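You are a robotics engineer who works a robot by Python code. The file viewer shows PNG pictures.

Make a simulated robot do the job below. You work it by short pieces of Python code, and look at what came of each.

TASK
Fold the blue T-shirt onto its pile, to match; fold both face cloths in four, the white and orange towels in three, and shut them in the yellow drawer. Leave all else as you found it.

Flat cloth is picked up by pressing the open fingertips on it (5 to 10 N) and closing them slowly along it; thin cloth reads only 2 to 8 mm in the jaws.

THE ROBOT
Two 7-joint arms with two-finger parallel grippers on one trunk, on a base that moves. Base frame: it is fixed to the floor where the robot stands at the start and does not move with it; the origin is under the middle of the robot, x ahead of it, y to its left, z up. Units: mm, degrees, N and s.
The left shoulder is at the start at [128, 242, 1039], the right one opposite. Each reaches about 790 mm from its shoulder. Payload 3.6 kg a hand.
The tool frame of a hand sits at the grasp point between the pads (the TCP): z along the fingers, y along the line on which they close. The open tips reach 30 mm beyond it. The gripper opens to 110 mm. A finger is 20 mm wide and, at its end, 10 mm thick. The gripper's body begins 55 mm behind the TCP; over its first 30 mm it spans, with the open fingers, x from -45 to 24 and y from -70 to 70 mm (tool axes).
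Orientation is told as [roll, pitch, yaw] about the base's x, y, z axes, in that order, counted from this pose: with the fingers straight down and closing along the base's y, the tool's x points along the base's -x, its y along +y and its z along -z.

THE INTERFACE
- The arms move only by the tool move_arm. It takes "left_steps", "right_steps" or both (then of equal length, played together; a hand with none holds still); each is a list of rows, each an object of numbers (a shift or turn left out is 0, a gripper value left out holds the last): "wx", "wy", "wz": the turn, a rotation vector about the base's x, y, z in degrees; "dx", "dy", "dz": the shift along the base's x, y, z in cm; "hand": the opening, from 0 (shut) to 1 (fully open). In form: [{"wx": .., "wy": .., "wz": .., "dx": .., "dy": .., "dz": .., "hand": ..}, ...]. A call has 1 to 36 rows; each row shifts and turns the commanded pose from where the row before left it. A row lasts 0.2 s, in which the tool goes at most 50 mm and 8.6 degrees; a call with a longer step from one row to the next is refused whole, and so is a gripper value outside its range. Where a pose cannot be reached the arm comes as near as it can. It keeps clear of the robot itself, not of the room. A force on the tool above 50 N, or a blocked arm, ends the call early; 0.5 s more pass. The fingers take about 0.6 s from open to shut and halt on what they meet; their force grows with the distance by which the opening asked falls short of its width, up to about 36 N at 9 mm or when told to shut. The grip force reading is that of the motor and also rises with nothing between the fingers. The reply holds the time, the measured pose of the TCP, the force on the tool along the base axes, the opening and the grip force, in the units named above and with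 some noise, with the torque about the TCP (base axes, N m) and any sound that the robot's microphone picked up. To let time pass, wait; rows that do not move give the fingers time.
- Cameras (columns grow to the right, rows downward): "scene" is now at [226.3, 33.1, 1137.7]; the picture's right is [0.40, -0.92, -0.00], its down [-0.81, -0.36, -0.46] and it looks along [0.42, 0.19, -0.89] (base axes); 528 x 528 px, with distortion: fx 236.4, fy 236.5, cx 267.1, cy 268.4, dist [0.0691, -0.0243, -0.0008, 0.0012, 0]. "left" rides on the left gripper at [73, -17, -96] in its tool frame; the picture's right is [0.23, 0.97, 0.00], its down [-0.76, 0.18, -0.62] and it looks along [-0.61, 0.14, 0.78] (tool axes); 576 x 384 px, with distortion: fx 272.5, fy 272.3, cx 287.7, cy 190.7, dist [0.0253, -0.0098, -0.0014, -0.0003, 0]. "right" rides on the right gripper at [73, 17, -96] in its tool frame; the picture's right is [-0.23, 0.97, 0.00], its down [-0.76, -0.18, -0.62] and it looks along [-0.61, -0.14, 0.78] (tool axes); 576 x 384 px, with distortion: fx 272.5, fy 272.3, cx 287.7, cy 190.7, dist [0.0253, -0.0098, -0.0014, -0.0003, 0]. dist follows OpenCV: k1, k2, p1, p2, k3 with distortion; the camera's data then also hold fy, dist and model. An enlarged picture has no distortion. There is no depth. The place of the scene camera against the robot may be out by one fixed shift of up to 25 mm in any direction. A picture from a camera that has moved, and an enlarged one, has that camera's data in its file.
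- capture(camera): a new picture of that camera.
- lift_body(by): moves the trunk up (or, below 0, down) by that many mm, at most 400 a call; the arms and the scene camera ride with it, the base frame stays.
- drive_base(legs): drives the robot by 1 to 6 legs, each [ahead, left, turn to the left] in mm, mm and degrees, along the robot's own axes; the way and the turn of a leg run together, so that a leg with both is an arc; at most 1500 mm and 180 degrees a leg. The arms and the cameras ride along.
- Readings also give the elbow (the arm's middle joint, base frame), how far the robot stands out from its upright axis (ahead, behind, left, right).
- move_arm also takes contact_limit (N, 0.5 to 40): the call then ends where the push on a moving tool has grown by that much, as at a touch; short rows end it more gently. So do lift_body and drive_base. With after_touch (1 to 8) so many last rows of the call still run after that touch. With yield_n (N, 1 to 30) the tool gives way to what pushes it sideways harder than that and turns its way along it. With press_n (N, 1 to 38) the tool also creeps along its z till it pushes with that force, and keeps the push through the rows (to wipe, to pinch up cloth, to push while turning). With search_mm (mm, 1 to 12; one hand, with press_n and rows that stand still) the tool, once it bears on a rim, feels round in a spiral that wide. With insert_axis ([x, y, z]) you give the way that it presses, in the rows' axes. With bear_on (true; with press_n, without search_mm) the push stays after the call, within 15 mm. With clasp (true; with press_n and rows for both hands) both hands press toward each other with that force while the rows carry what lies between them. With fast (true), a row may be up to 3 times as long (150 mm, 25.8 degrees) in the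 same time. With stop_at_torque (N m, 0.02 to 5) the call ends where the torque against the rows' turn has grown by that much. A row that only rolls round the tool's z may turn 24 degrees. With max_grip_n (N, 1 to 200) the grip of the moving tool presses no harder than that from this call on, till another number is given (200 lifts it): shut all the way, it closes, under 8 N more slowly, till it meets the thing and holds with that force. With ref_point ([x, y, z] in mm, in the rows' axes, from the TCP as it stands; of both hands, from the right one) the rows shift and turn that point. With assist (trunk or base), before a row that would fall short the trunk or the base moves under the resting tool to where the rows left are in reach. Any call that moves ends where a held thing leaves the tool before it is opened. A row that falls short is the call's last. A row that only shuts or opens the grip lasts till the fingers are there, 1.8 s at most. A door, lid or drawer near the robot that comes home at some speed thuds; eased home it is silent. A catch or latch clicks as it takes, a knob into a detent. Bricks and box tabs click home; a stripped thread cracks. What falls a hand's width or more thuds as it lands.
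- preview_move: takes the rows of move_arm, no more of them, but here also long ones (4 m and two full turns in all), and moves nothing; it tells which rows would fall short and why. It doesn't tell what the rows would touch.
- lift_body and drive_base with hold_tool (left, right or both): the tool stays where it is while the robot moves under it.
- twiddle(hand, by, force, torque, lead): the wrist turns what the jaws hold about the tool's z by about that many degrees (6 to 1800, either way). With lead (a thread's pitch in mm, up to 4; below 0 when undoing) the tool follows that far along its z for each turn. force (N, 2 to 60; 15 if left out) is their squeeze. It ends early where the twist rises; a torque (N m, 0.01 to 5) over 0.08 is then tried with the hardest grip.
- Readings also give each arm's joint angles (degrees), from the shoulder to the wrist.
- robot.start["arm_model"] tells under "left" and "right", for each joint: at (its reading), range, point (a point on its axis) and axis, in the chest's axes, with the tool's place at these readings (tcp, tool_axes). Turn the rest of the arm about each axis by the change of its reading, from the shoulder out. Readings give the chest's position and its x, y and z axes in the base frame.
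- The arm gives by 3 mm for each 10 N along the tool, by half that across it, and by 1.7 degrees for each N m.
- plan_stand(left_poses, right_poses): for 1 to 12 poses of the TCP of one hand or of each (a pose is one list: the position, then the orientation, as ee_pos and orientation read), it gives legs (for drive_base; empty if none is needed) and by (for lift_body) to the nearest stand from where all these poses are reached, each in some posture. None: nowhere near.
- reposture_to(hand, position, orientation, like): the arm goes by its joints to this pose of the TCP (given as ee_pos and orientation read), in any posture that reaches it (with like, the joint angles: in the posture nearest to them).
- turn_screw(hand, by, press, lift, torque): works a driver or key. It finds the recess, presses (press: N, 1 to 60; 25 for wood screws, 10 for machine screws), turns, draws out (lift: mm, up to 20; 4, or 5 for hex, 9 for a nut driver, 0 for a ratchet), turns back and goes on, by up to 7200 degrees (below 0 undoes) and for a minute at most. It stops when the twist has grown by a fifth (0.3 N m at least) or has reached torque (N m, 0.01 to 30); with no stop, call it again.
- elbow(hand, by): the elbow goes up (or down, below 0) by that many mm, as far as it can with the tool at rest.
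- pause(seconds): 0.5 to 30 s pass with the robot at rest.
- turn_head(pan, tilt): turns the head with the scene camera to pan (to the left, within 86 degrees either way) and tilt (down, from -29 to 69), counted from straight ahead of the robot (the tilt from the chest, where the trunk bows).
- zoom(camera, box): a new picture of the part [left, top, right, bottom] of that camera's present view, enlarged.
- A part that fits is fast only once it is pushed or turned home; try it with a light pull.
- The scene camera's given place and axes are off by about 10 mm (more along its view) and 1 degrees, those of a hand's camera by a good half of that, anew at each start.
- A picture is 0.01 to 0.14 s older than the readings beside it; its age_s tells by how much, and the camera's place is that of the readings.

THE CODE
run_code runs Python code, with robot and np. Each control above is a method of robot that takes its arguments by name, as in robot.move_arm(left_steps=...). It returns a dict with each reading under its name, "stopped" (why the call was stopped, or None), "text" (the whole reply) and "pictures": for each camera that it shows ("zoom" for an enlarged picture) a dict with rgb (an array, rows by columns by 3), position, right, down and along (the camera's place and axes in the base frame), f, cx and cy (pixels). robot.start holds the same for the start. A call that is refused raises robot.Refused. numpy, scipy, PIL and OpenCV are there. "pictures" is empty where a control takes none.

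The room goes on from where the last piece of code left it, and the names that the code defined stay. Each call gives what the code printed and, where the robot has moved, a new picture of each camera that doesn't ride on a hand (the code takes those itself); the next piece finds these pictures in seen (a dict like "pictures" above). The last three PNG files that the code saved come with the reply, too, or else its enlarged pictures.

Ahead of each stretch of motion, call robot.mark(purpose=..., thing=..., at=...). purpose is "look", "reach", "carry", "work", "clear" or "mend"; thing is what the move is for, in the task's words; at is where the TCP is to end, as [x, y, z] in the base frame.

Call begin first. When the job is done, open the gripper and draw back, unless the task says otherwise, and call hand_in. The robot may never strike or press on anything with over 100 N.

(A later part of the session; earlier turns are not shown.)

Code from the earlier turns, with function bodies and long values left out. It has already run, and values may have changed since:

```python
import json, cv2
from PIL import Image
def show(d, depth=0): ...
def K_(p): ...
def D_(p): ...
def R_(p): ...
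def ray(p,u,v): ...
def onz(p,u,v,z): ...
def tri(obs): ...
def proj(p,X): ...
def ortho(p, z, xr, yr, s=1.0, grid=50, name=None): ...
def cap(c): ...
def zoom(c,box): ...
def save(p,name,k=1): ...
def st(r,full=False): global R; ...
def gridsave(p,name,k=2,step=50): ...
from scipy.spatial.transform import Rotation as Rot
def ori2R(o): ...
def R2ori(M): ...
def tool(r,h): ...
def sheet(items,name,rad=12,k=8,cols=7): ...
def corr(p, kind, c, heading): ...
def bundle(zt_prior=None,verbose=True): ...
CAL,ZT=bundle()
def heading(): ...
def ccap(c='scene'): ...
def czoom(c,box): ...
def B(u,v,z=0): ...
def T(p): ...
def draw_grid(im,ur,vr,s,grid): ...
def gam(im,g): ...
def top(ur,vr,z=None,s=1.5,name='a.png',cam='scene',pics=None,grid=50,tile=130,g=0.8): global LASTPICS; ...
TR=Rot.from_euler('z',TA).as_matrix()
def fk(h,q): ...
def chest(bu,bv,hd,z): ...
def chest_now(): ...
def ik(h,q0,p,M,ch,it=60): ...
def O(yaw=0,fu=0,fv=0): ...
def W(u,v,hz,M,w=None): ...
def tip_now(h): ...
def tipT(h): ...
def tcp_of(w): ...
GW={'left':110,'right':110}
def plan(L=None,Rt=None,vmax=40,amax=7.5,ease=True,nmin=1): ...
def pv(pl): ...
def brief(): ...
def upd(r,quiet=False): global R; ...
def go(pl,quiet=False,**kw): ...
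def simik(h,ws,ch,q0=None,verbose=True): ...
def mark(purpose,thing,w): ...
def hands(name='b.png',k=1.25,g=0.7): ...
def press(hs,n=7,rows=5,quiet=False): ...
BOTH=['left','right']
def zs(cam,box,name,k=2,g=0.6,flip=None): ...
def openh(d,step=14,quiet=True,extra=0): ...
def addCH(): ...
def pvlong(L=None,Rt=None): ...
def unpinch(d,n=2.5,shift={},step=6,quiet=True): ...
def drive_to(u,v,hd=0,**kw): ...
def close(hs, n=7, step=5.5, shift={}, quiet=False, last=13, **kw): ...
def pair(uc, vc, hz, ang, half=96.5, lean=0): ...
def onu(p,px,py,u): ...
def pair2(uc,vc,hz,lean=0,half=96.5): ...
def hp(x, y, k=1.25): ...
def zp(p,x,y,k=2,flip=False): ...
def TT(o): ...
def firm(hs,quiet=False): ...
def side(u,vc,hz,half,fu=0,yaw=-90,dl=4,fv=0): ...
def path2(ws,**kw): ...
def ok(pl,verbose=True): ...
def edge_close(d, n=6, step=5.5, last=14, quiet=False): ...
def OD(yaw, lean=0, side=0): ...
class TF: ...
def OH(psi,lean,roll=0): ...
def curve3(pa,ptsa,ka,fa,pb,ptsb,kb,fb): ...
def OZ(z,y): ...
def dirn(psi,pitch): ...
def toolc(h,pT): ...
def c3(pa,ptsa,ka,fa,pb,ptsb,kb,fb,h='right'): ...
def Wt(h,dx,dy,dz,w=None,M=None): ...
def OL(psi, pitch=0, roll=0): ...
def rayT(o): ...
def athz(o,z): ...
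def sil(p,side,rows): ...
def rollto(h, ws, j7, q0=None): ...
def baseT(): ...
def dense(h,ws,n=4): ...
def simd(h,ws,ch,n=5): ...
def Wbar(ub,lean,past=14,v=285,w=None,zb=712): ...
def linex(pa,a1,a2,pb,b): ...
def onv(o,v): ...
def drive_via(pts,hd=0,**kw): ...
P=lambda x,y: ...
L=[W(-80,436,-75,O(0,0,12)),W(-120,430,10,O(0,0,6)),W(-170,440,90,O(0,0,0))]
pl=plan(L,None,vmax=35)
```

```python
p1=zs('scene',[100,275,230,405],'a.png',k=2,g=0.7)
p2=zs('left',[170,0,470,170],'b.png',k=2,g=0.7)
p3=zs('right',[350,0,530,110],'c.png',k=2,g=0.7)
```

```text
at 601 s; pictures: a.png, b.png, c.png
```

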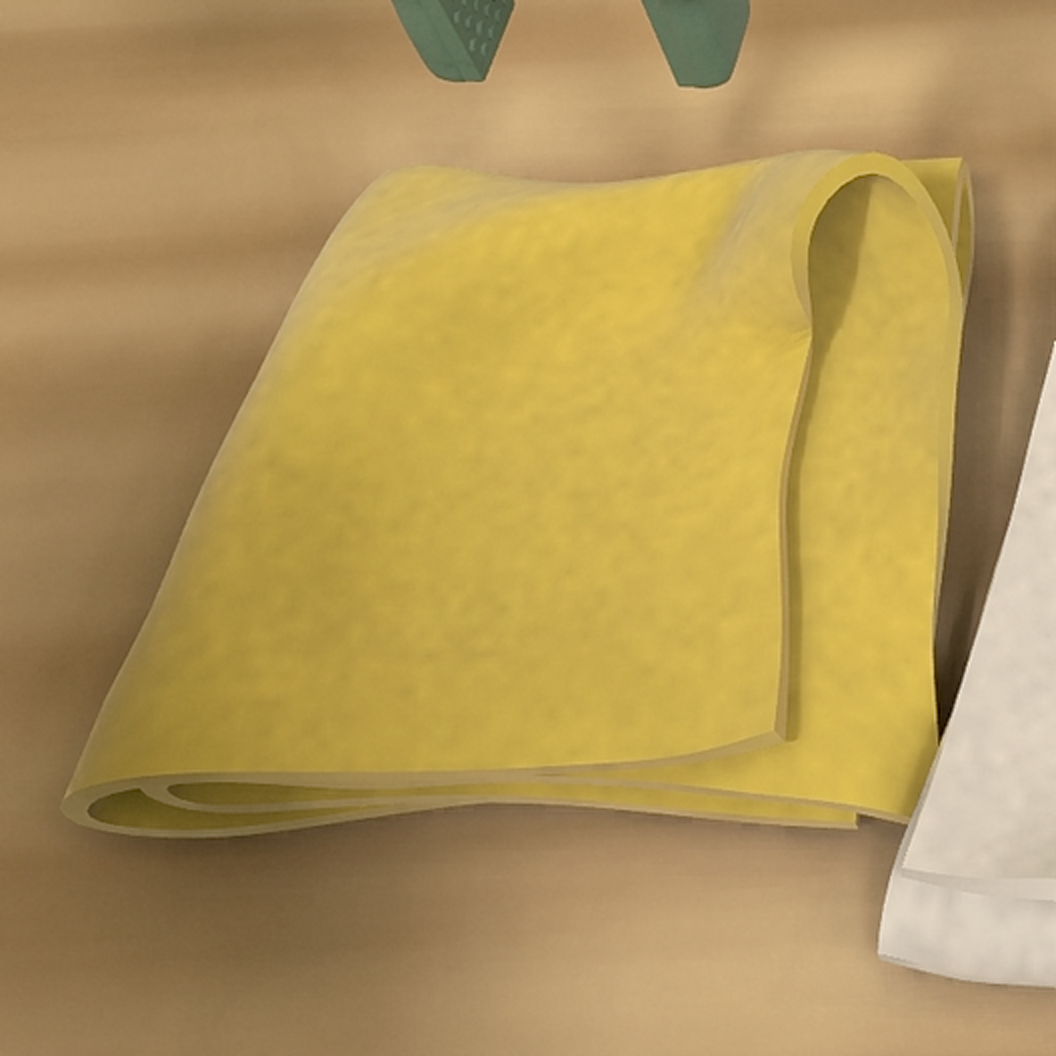

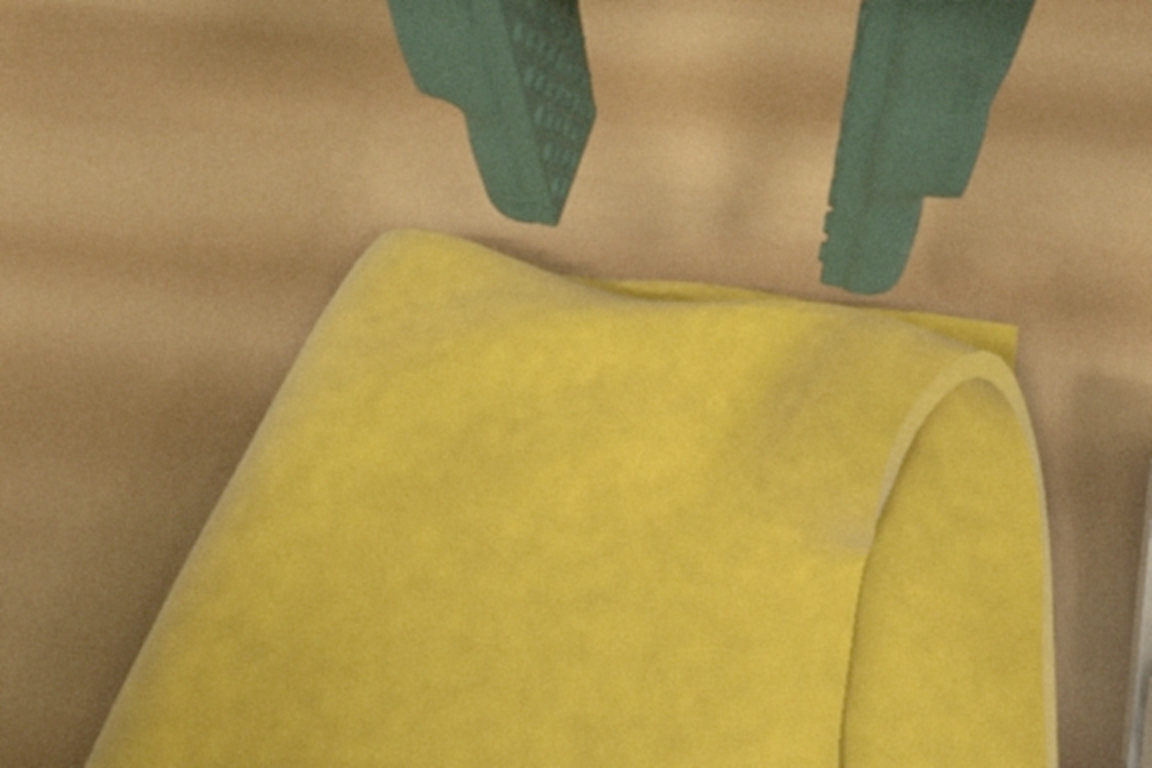

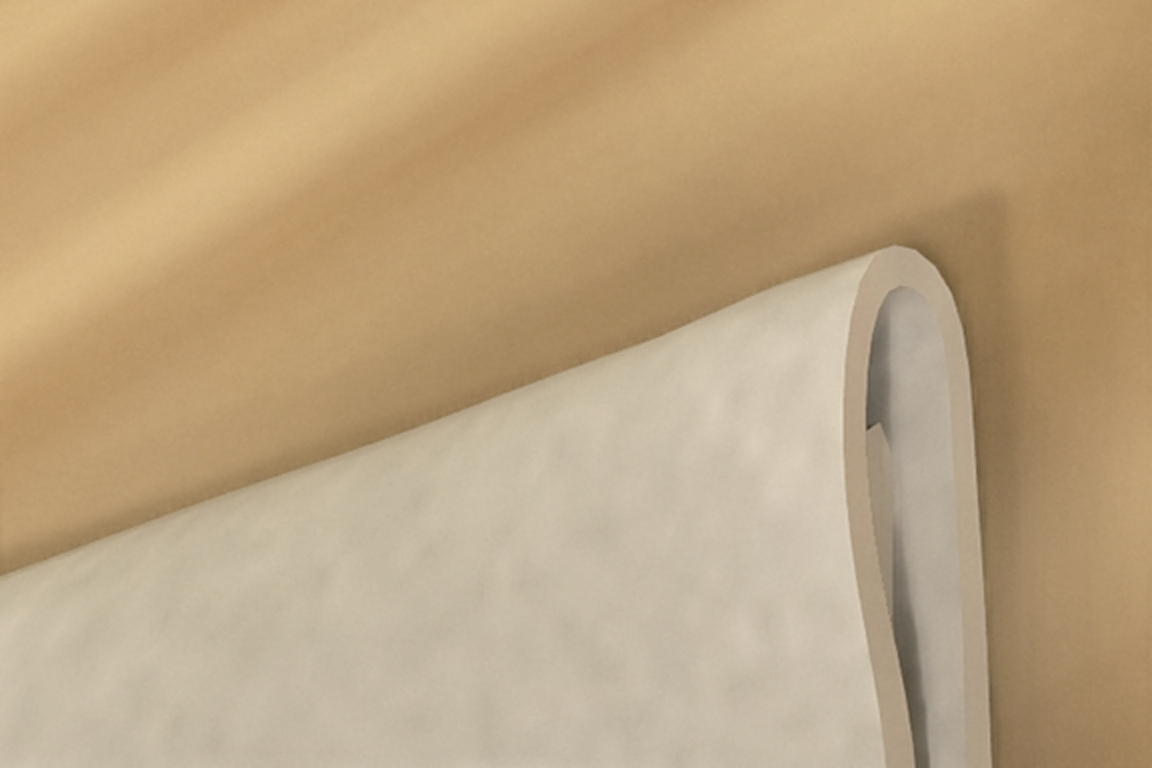

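```python
def OL(yaw,lean):
    # closes along the axis yawed from v; lean>0 tips point to +v side along that axis
    a=np.radians(yaw); return O(yaw,-np.sin(a)*lean,np.cos(a)*lean)
L=[W(173,1470,48,OL(-4,-16.5),48)]; Rt=[W(125,1055,42,OL(-7.6,10.2),60)]
pl=plan(L,Rt,vmax=35)
if ok(pl):
    mark('reach','white towel and yellow face cloth',W(125,1058,5,O())); go(pl)
    HP=hands('b.png')
    a=top((60,260),(1400,1560),z=ZT+12,s=4,name=None,pics=[HP[0]]); b=top((20,220),(980,1140),z=ZT+7,s=4,name=None,pics=[HP[1]])
    Image.fromarray(np.hstack([draw_grid(gam(a,.7),(60,260),(1400,1560),4,20),draw_grid(gam(b,.7),(20,220),(980,1140),4,20)])).save('a.png')
```

```text
rows 6 every row is in reach
t=603.2 stop=None base=[-257. 1242.] hd=-0.2 chestz=1088.2
 l: tip=[ 174.2 1471.4   49. ] o=[-16.5   0.   -3.9] F=[0.0, -0.3, 0.7] w=47.6 g=0.1 q=[124, 67, -118, 126, 123, -77, 72]
 r: tip=[ 124.9 1054.9   41.8] o=[10.3  0.2 -7.4] F=[-0.1, 0.1, -0.4] w=60.5 g=0.2 q=[109, 60, -101, 139, -118, 87, -119]
  >> left joints allow a turn about the tool's z of: [250.0, -110.0]
  >> right joints allow a turn about the tool's z of: [330.0, -60.0]
at 603 s; pictures: scene, b.png, a.png
```

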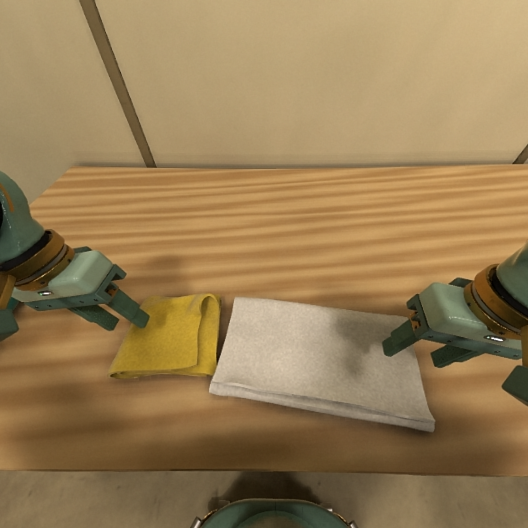

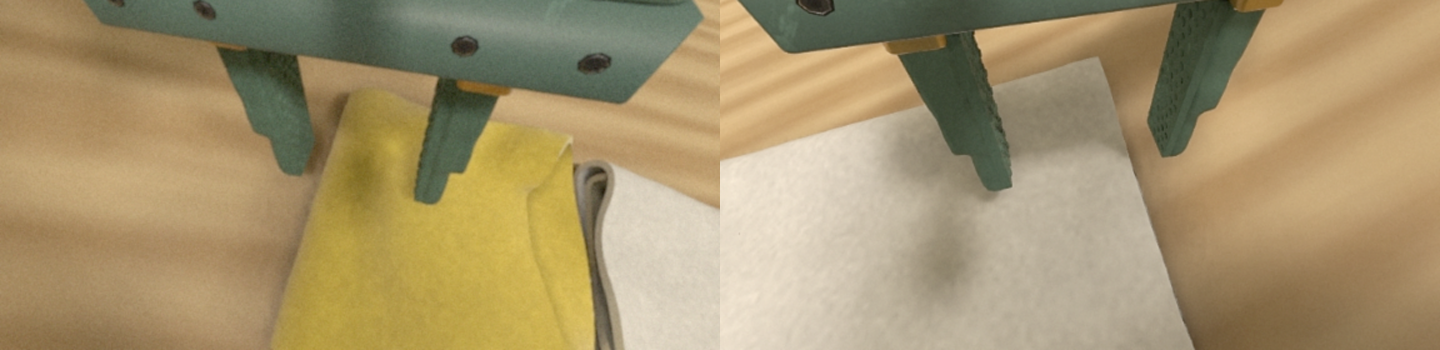

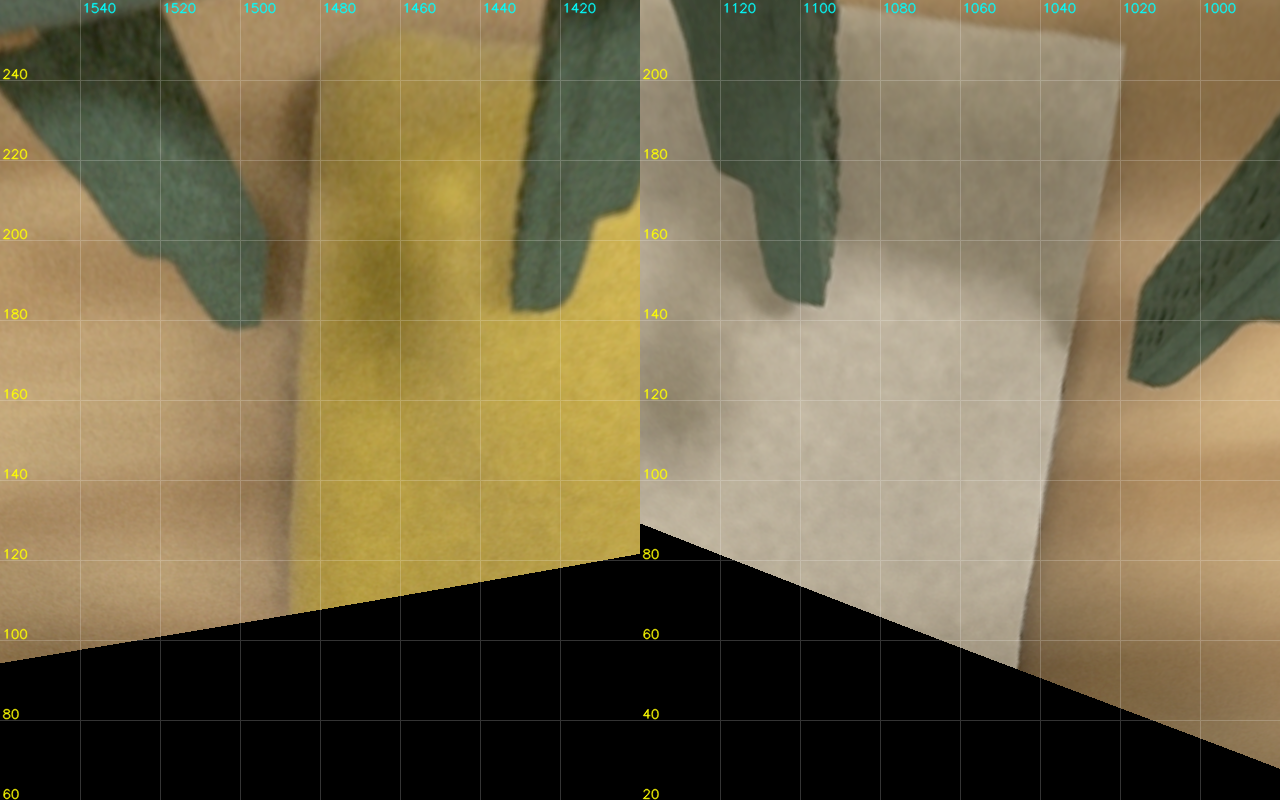

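```python
def pinch(d,n=6,N=8,last=19,cap=24,quiet=False):
    # d: hand -> (yaw, sign of lean, stack height); inner finger stays put, outer finger sweeps in along the table
    a={}
    for h,(yaw,sg,c) in d.items():
        t,M0=tip_now(h); w0=GW[h]; ws=list(np.linspace(w0,last,N+1))+[last-5]
        ax=TR@np.array([-np.sin(np.radians(yaw)),np.cos(np.radians(yaw)),0])*sg
        Ms=[M0]+[OL(yaw,sg*min(cap,np.degrees(np.arcsin(min(1,c/(w+10)))))) for w in ws[1:]]
        Q=Rot.from_matrix(Ms); P=np.array([t+ax*(w0-w)/2*0.9 for w in ws]); C=P-Q.as_matrix()[:,:,2]*30
        dP=np.diff(C,axis=0)/10; dW=np.degrees((Q[1:]*Q[:-1].inv()).as_rotvec()); hs=ws[1:-1]+[0]
        a[h+'_steps']=[dict(hand=float(hs[i]/110),dx=float(dP[i,0]),dy=float(dP[i,1]),dz=float(dP[i,2]),wx=float(dW[i,0]),wy=float(dW[i,1]),wz=float(dW[i,2])) for i in range(N+1)]+[{'hand':0.0}]
    for h in d: GW[h]=0
    r=upd(robot.move_arm(**a,press_n=n),quiet)
    if r['stopped']: r=upd(robot.move_arm(**{h+'_steps':[{'hand':0.0}]*2 for h in d}),quiet)
    return r
L=[W(174,1466.5,16,OL(-4,-16.5))]; Rt=[W(127,1058.5,8.5,OL(-7.6,10.2))]
pl=plan(L,Rt,vmax=14)
if ok(pl):
    go(pl); press(BOTH,6)
    HP=hands('b.png',k=1.4)
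```

```text
rows 4 every row is in reach
t=604.4 stop=None base=[-257. 1242.] hd=-0.2 chestz=1088.2
 l: tip=[ 174.  1466.1   15.3] o=[-16.5   0.1  -3.9] F=[0.2, 0.4, 1.0] w=47.6 g=0.1 q=[119, 65, -119, 125, 117, -71, 71]
 r: tip=[ 126.8 1058.5    8.9] o=[ 9.9 -0.3 -7.9] F=[0.1, 0.2, -0.2] w=60.5 g=0.0 q=[105, 58, -104, 138, -124, 84, -116]
  >> left joints allow a turn about the tool's z of: [250.0, -110.0]
  >> right joints allow a turn about the tool's z of: [320.0, -60.0]
t=605.7 stop=None base=[-257. 1242.] hd=-0.2 chestz=1088.5
 l: tip=[ 173.3 1465.3   12.4] o=[-16.5   0.   -3.8] F=[-0.2, 1.8, 4.1] w=47.6 g=0.5 q=[118, 65, -119, 125, 116, -71, 71]
 r: tip=[ 126.8 1059.5    5.8] o=[ 9.7 -0.3 -7.9] F=[0.2, -0.8, 6.1] w=60.5 g=0.1 q=[104, 57, -104, 137, -125, 84, -116]
  >> left joints allow a turn about the tool's z of: [250.0, -110.0]
  >> right joints allow a turn about the tool's z of: [320.0, -60.0]
at 606 s; pictures: scene, b.png
```

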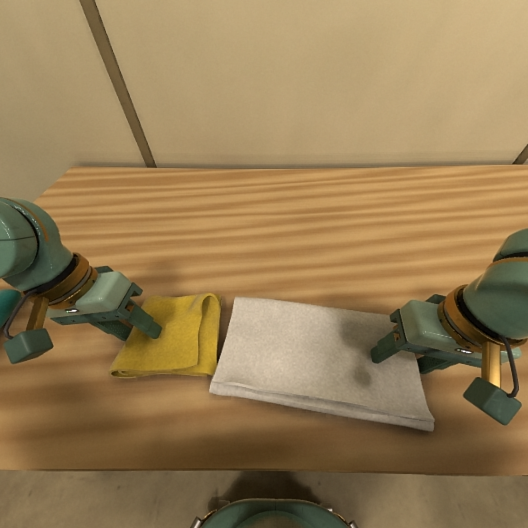

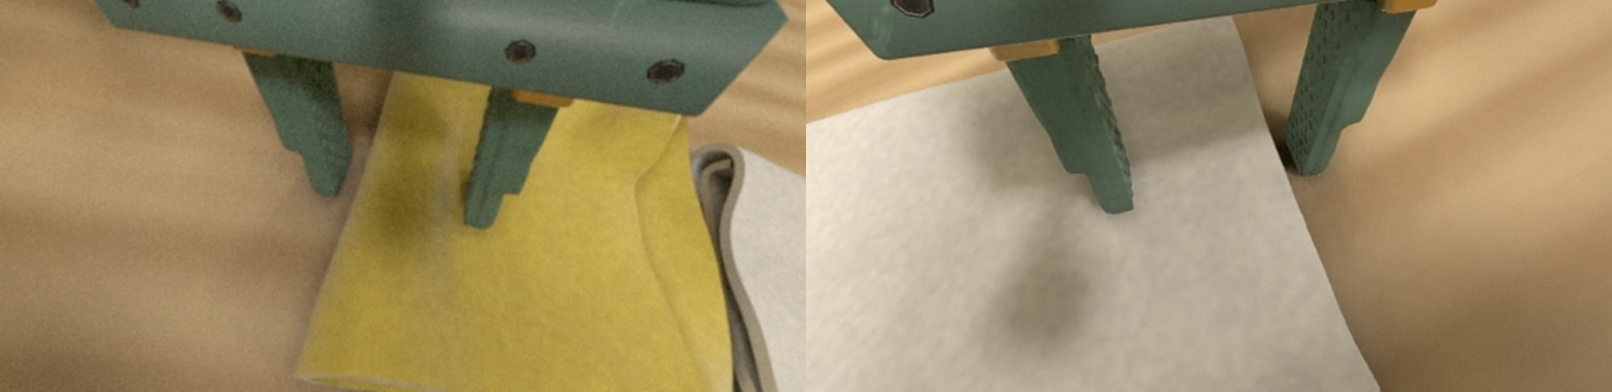

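```python
pinch({'left':(-4,-1,17.3),'right':(-7.6,1,13.7)})
firm(BOTH)
p2=zs('left',[130,0,450,210],'a.png',k=2,g=0.7)
p3=zs('right',[130,0,450,210],'b.png',k=2,g=0.7)
```

```text
t=608.5 stop=None base=[-257. 1242.] hd=-0.2 chestz=1088.4
 l: tip=[ 172.5 1450.7   14.8] o=[-24.2  -0.3  -4. ] F=[-0.8, 2.1, 9.3] w=10.8 g=33.1 q=[115, 67, -116, 124, 119, -65, 63]
 r: tip=[ 129.3 1079.4    8.3] o=[24.7  0.  -7.4] F=[0.6, -0.6, 4.0] w=11.2 g=36.5 q=[97, 65, -99, 137, -118, 67, -120]
  >> left joints allow a turn about the tool's z of: [240.0, -120.0]
  >> right joints allow a turn about the tool's z of: [330.0, -60.0]
at 609 s; pictures: scene, a.png, b.png
```

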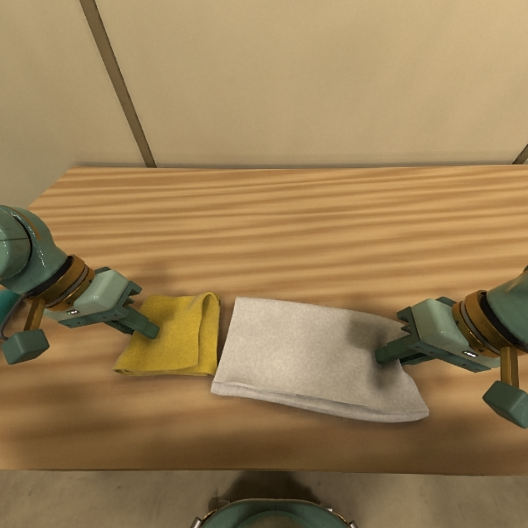

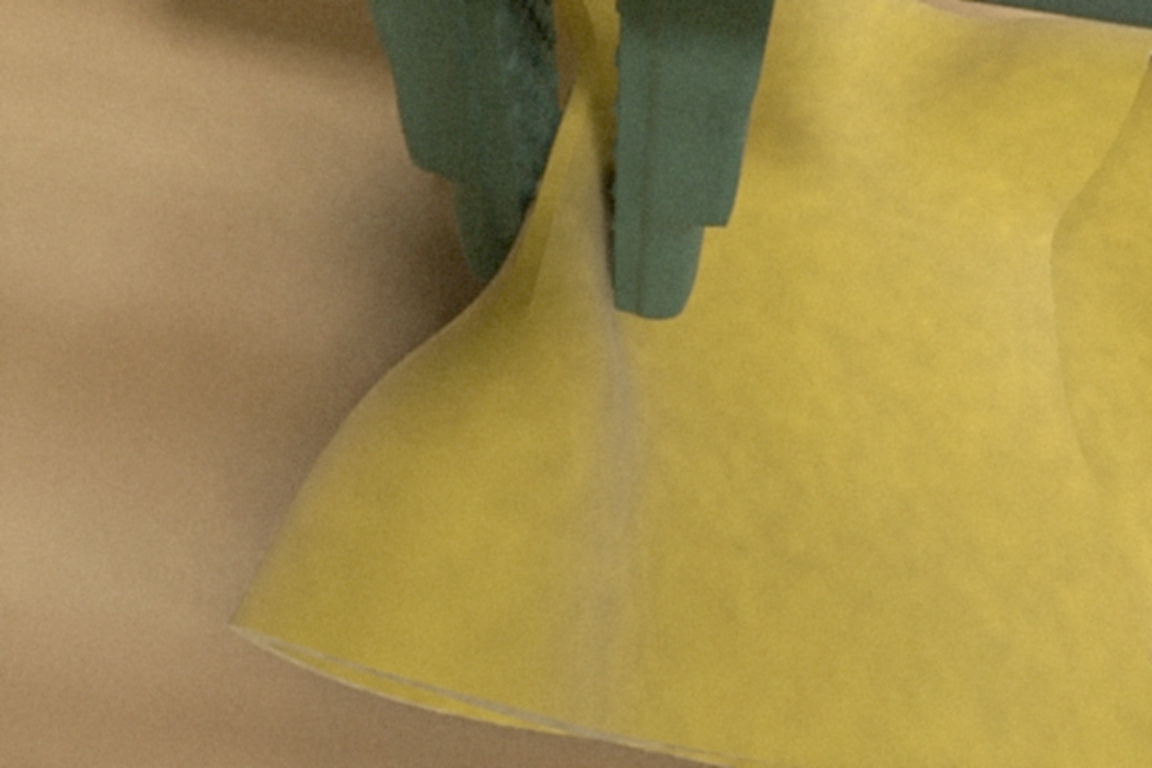

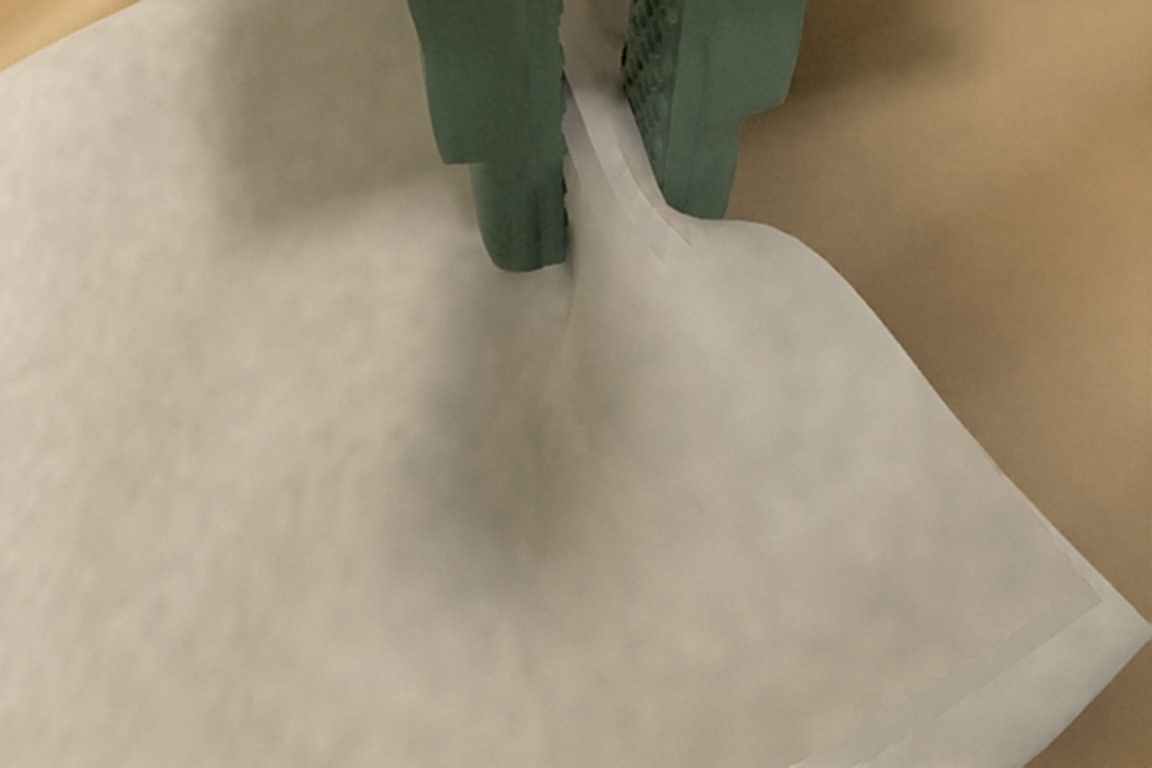

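```python
for cz in (1088,1160):
    print('chest',cz)
    ch=chest(-257,1242,-0.2,cz); dz=cz-1088
    Rt=[W(133,1105,90,OL(-7.6,22)),W(135,1130,285,OL(0,12))]
    q,_=simik('right',dense('right',Rt,6),ch,verbose=False); q,_=simik('right',Rt[-1:],ch,q)
    ch=chest(-646,315,0,cz)
    for uu in (-78,-255):
        print(' row',uu); q2=q
        ws=[W(uu+(0 if uu>-100 else 0),300,230,OL(0,18)),W(uu,475,145,OL(0,25)),W(uu,360,70,OL(0,30)),W(uu,290,10,OL(0,26)),W(uu,235,-50,OL(0,17)),W(uu,198,-108,OL(0,0)),W(uu,170,-104,OL(0,-10))]
        q2,_=simik('right',ws,ch,q2)
print([j['range'] for j in robot.start['arm_model']['right']['joints']] if 'joints' in robot.start['arm_model']['right'] else robot.start['arm_model']['right'].keys())
```

```text
chest 1088
r [ 135. 1130. 1086.] err 0.0 0.0 q [ 135.   41.  -82.  116.  -90.  112. -136.] elb [  66.  816. 1217.] d 367.0
 row -78
r [ -78.  300. 1031.] err 0.0 0.0 q [ 125.   18.  -92.   76.  -94.  100. -152.] elb [-250.    5. 1188.] d 510.0
r [-78. 475. 946.] err 0.0 0.0 q [ 111.   -7.  -89.   56.  -98.   86. -143.] elb [-233.  138. 1121.] d 556.0
r [-78. 360. 871.] err 0.0 0.0 q [ 100.   18.  -88.   82. -100.   75. -141.] elb [-232.    5. 1063.] d 492.0
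r [-78. 290. 811.] err 0.0 0.0 q [  97.   26.  -93.   86. -101.   72. -145.] elb [-247.  -39. 1046.] d 480.0
r [-78. 235. 751.] err 0.0 0.0 q [  97.   28. -101.   84. -105.   71. -146.] elb [-251.  -48. 1039.] d 485.0
r [-78. 198. 693.] err 0.0 0.0 q [  97.   20. -111.   77. -114.   77. -143.] elb [-239.  -10. 1033.] d 505.0
r [-78. 170. 697.] err 0.0 0.0 q [ 100.   18. -116.   76. -118.   84. -143.] elb [-234.    3. 1045.] d 508.0
 row -255
r [-255.  300. 1031.] err 0.0 0.0 q [ 124.   29.  -80.  118.  -96.   97. -117.] elb [-268.  -52. 1184.] d 359.0
r [-255.  475.  946.] err 0.0 0.0 q [ 112.    1.  -85.  102. -110.   81. -101.] elb [-227.   95. 1124.] d 423.0
r [-255.  360.  871.] err 0.0 0.0 q [ 101.   26.  -92.  124. -118.   70. -100.] elb [-245.  -39. 1067.] d 333.0
r [-255.  290.  811.] err 0.0 0.0 q [  98.   37.  -99.  128. -121.   67. -106.] elb [-273.  -92. 1050.] d 315.0
r [-255.  235.  751.] err 0.0 0.0 q [  97.   40. -108.  127. -127.   69. -109.] elb [-283. -106. 1042.] d 322.0
r [-255.  198.  693.] err 0.0 0.0 q [  97.   31. -117.  120. -135.   80. -108.] elb [-260.  -65. 1034.] d 352.0
r [-255.  170.  697.] err 0.0 0.0 q [ 100.   28. -120.  119. -135.   89. -109.] elb [-251.  -49. 1046.] d 356.0
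chest 1160
r [ 135. 1130. 1086.] err 0.0 0.0 q [ 124.   42.  -90.  119.  -95.  101. -133.] elb [  51.  810. 1261.] d 353.0
 row -78
r [ -78.  300. 1031.] err 0.0 0.0 q [ 114.   17.  -97.   73.  -93.   91. -153.] elb [-265.   12. 1227.] d 518.0
r [-78. 475. 946.] err 0.1 0.0 q [ 100.  -11.  -94.   45.  -95.   79. -150.] elb [-263.  160. 1156.] d 576.0
r [-78. 360. 871.] err 0.0 0.0 q [  91.   14.  -94.   70.  -95.   67. -149.] elb [-258.   28. 1108.] d 526.0
r [-78. 290. 811.] err 0.0 0.0 q [  88.   20.  -99.   71.  -95.   64. -153.] elb [-269.   -8. 1090.] d 522.0
r [-78. 235. 751.] err 0.0 0.0 q [  86.   20. -106.   67.  -98.   63. -155.] elb [-272.   -9. 1079.] d 533.0
r [-78. 198. 693.] err 0.0 0.0 q [  84.   11. -115.   56. -106.   69. -152.] elb [-268.   38. 1061.] d 558.0
r [-78. 170. 697.] err 0.0 0.0 q [  86.    9. -119.   54. -113.   76. -151.] elb [-265.   50. 1067.] d 560.0
 row -255
r [-255.  300. 1031.] err 0.0 0.0 q [ 113.   30.  -88.  118. -102.   88. -116.] elb [-286.  -55. 1222.] d 358.0
r [-255.  475.  946.] err 0.0 0.0 q [ 100.    2.  -92.   98. -114.   75. -104.] elb [-252.   93. 1155.] d 437.0
r [-255.  360.  871.] err 0.0 0.0 q [  91.   26.  -99.  116. -120.   61. -104.] elb [-275.  -35. 1107.] d 369.0
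r [-255.  290.  811.] err 0.0 0.0 q [  88.   34. -105.  117. -123.   58. -110.] elb [-299.  -80. 1091.] d 364.0
r [-255.  235.  751.] err 0.0 0.0 q [  86.   36. -112.  113. -128.   60. -113.] elb [-307.  -88. 1080.] d 379.0
r [-255.  198.  693.] err 0.0 0.0 q [  84.   27. -119.  105. -135.   71. -112.] elb [-289.  -46. 1065.] d 413.0
r [-255.  170.  697.] err 0.0 0.0 q [  87.   24. -122.  104. -137.   81. -113.] elb [-280.  -31. 1075.] d 416.0
dict_keys(['at', 'range', 'point', 'axis', 'slides', 'tcp', 'tool_axes'])
at 609 s; pictures: none, as the robot has not moved
```

```python
Rt=[W(131,1090,45,OL(-7.6,24)),W(135,1115,140,OL(-7.6,20)),W(135,1130,283,OL(0,14))]
L=[W(172,1446,40,OL(-4,-24)),W(171,1440,95,OL(-4,-18)),W(170,1445,160,OL(0,-10))]
pl=plan(L,Rt,vmax=26)
if ok(pl):
    mark('carry','white towel and yellow face cloth',W(-78,198,-108,O())); go(pl)
    p2=zs('left',[130,0,450,210],'a.png',k=2,g=0.7)
    p3=zs('right',[130,0,450,210],'b.png',k=2,g=0.7)
    s=ccap('scene'); Image.fromarray(cv2.resize(gam(s['rgb'],0.7),None,fx=2,fy=2,interpolation=cv2.INTER_CUBIC)).save('c.png')
```

```text
rows 12 every row is in reach
t=612.2 stop=None base=[-257. 1242.] hd=-0.2 chestz=1088.1
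 l: tip=[ 169.8 1444.7  157.1] o=[-10.    0.4  -0. ] F=[0.1, 0.0, 0.5] w=9.4 g=28.4 q=[140, 58, -113, 126, 142, -93, 91]
 r: tip=[ 134.7 1129.9  280.4] o=[13.7  0.   0.1] F=[0.1, 0.4, -1.1] w=10.5 g=34.6 q=[134, 42, -81, 118, -89, 109, -134]
  >> left joints allow a turn about the tool's z of: [310.0, -100.0]
  >> right joints allow a turn about the tool's z of: [300.0, -30.0]
at 614 s; pictures: scene, a.png, b.png, c.png
```

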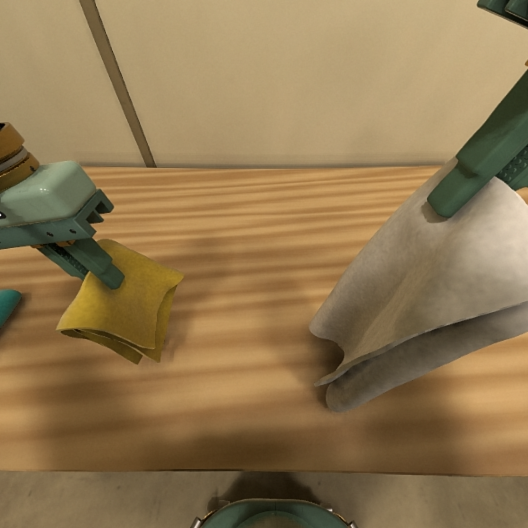

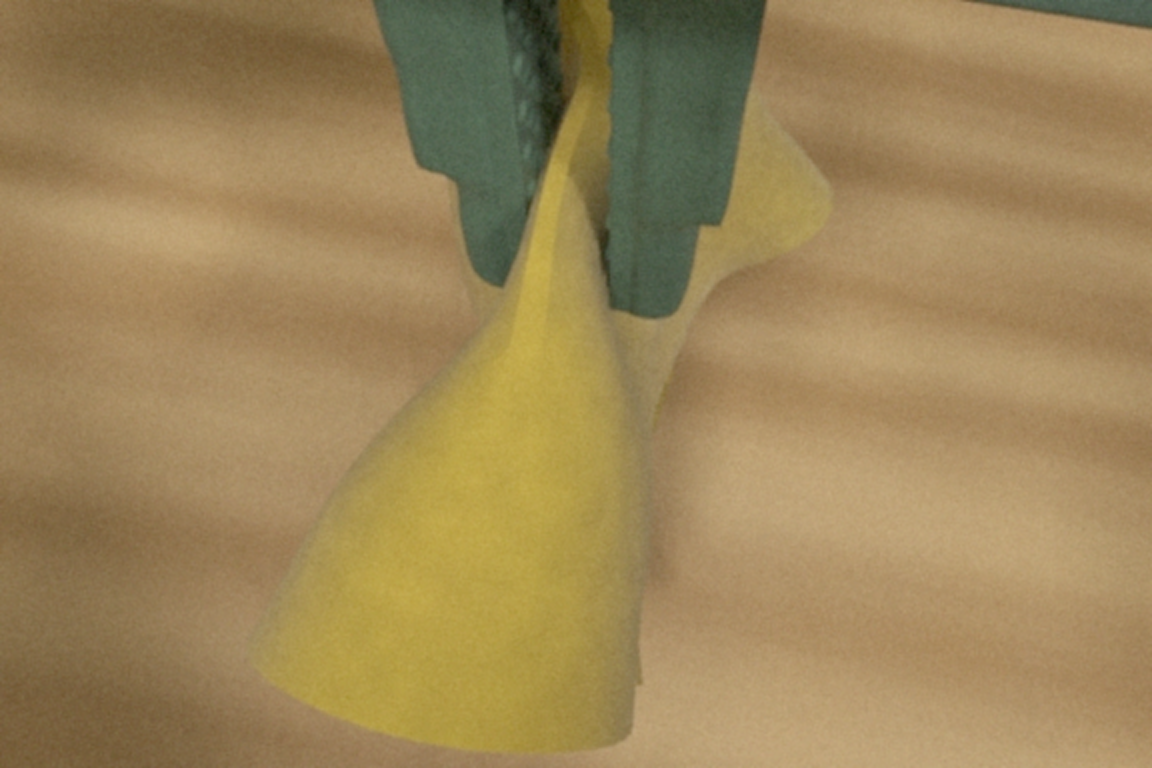

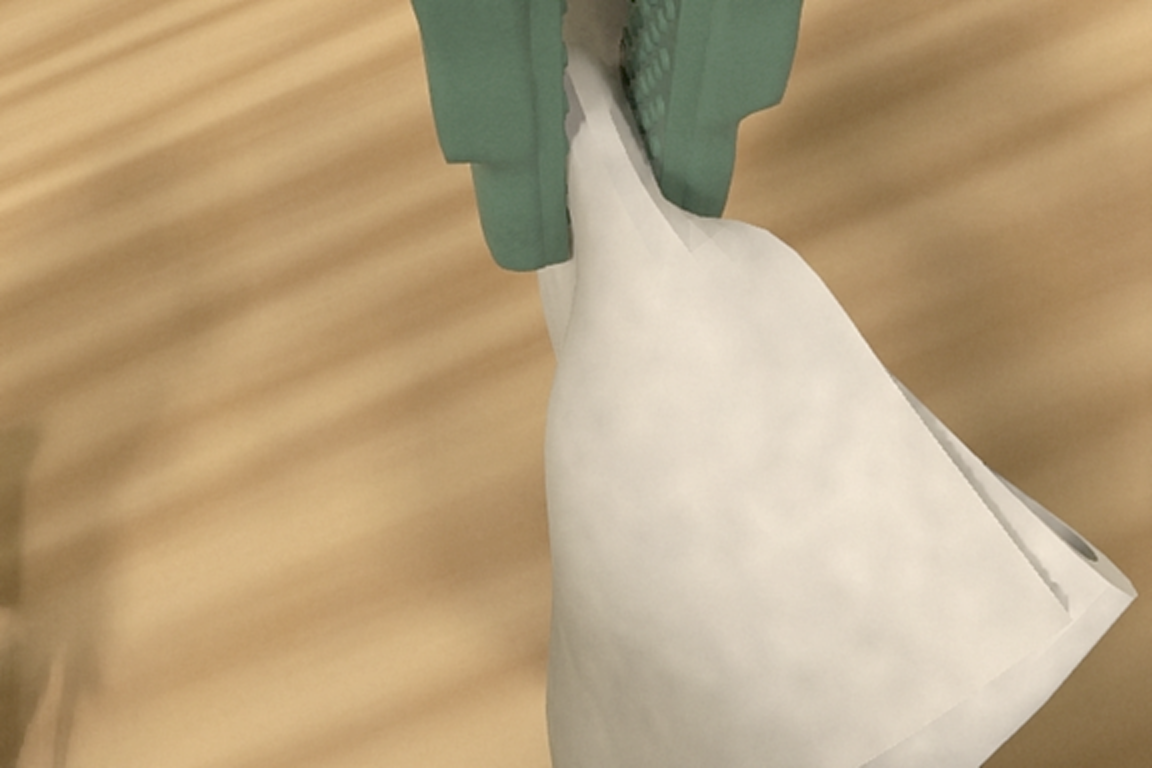

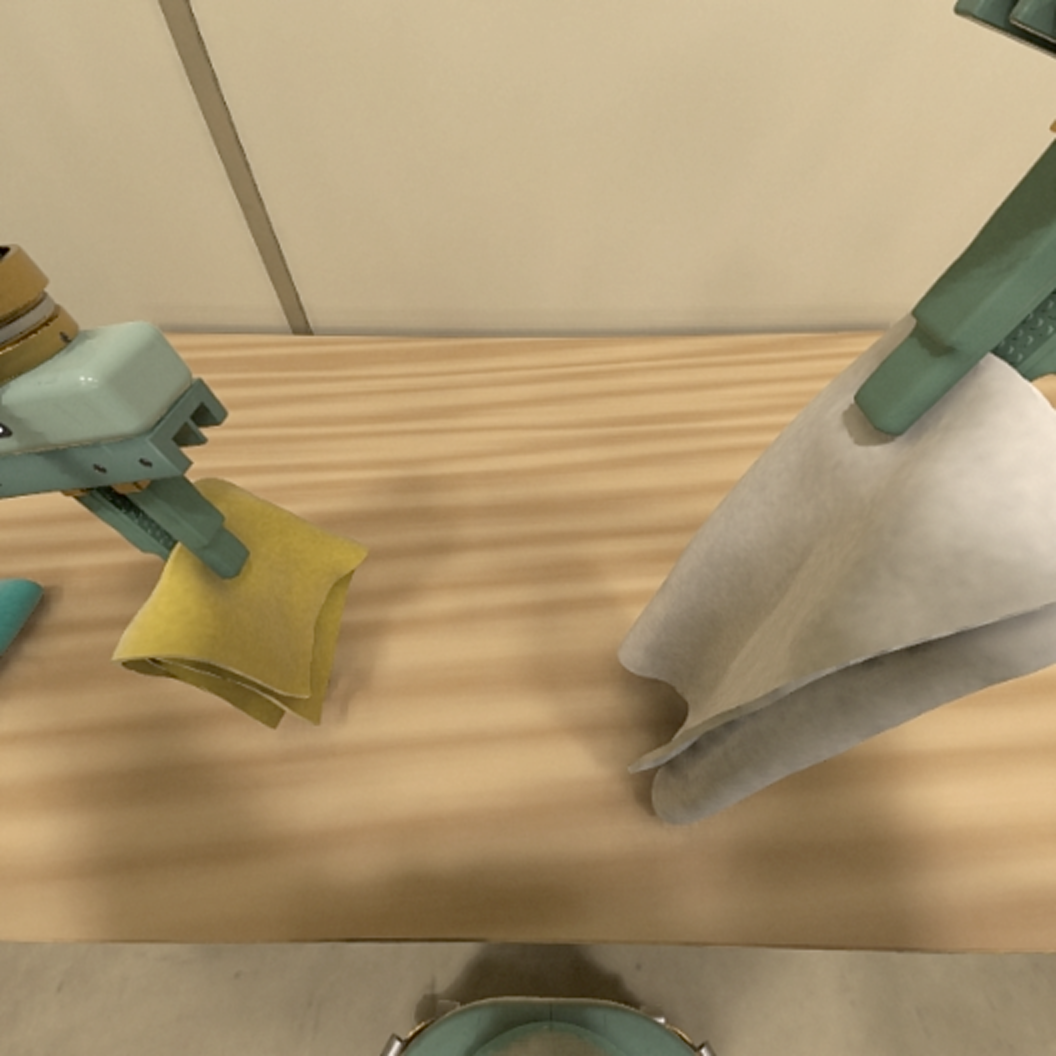

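```python
drive_via([(-640,785),(-645,318)])
s=ccap('scene'); Image.fromarray(cv2.resize(gam(s['rgb'],0.7),None,fx=2,fy=2,interpolation=cv2.INTER_CUBIC)).save('c.png')
_=top((-400,100),(40,540),z=ZT-125,s=2,name='a.png')
```

```text
t=621.4 stop=None base=[-641.  311.] hd=-0.8 chestz=1088.1
 l: tip=[-217.2  512.4  156.7] o=[-10.    0.5  -0.5] F=[0.3, 0.2, 0.2] w=9.4 g=28.2 q=[140, 58, -113, 126, 142, -93, 91]
 r: tip=[-254.7  198.1  280.7] o=[13.7  0.  -0.4] F=[0.3, -0.1, -1.1] w=10.5 g=34.0 q=[134, 42, -81, 118, -89, 110, -134]
at 625 s; pictures: scene, c.png, a.png
```

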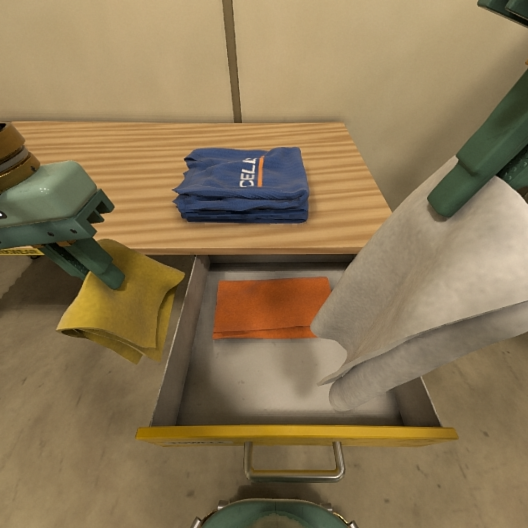

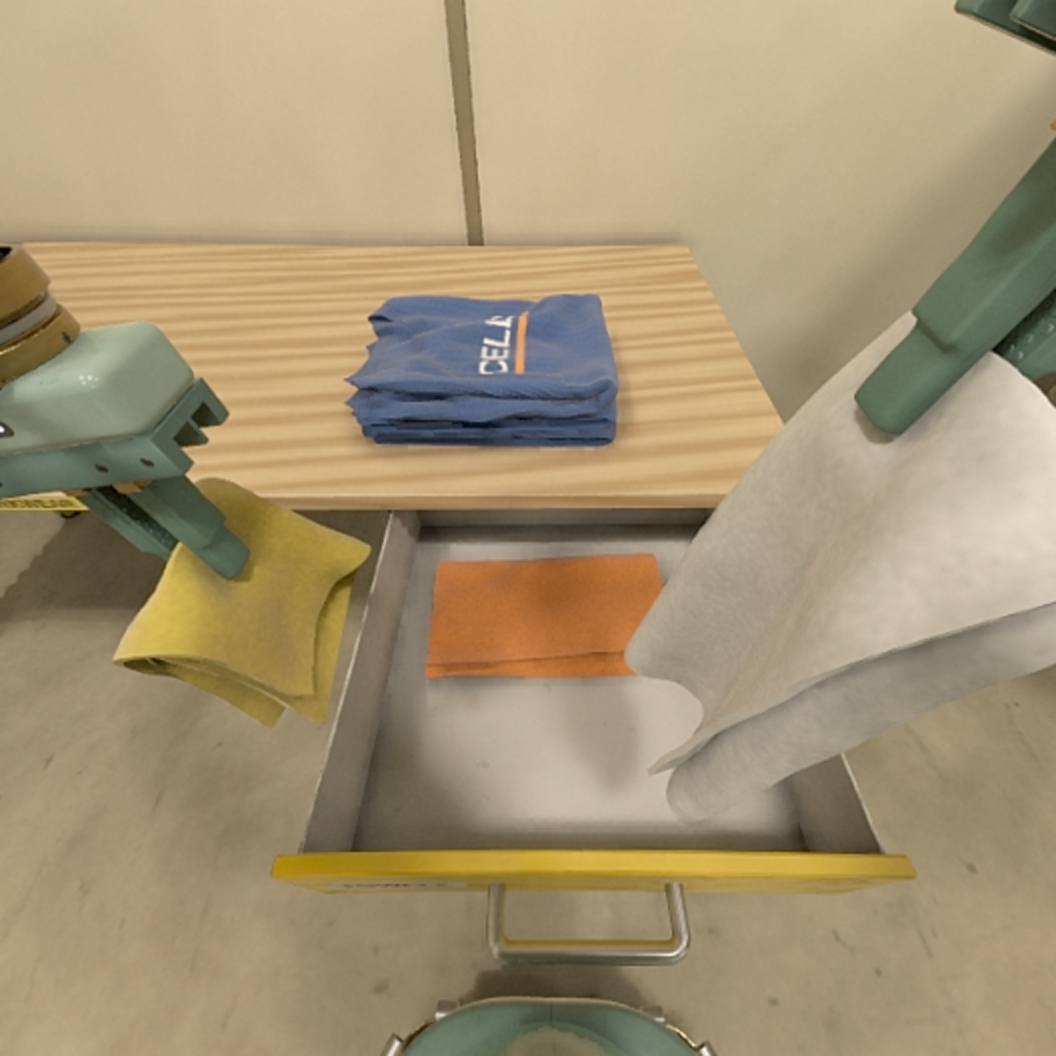

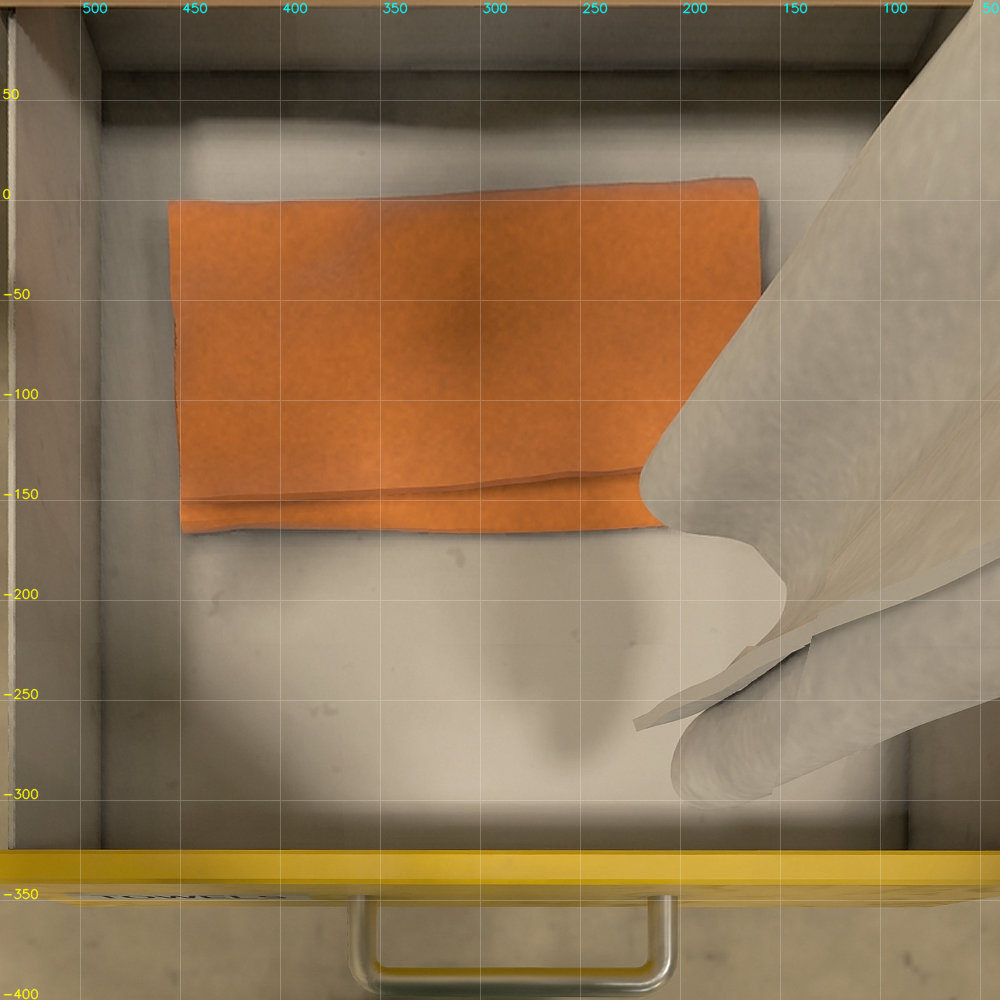

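```python
Rt=[W(-130,370,205,OL(0,20)),W(-82,450,152,OL(0,25))]
L=[W(-228,600,140,OL(0,-10)),W(-235,640,130,OL(0,-10))]
pl=plan(L,Rt,vmax=26)
if ok(pl):
    mark('carry','white towel',W(-80,192,-106,O())); go(pl)
    p1=zs('scene',[120,150,340,370],'a.png',k=2,g=0.7)
    pr=ccap('right'); pl_=ccap('left')
    Image.fromarray(np.hstack([cv2.resize(gam(p['rgb'],0.7)[::-1,::-1],None,fx=1.4,fy=1.4,interpolation=cv2.INTER_CUBIC) for p in (pl_,pr)])).save('b.png')
```

```text
rows 14 every row is in reach
t=628.2 stop=None base=[-641.  311.] hd=-0.8 chestz=1088.1
 l: tip=[-234.8  639.9  130.1] o=[-9.8 -0.2 -0.1] F=[0.3, -0.1, 0.6] w=9.4 g=28.1 q=[140, 82, -115, 126, 142, -108, 79]
 r: tip=[-82.5 450.1 151.7] o=[24.7 -0.1  0.3] F=[0.3, 0.1, -1.5] w=10.5 g=33.3 q=[112, -3, -88, 63, -98, 86, -141]
  >> left joints allow a turn about the tool's z of: [250.0, -100.0]
  >> right joints allow a turn about the tool's z of: [320.0, -30.0]
at 629 s; pictures: scene, a.png, b.png
```

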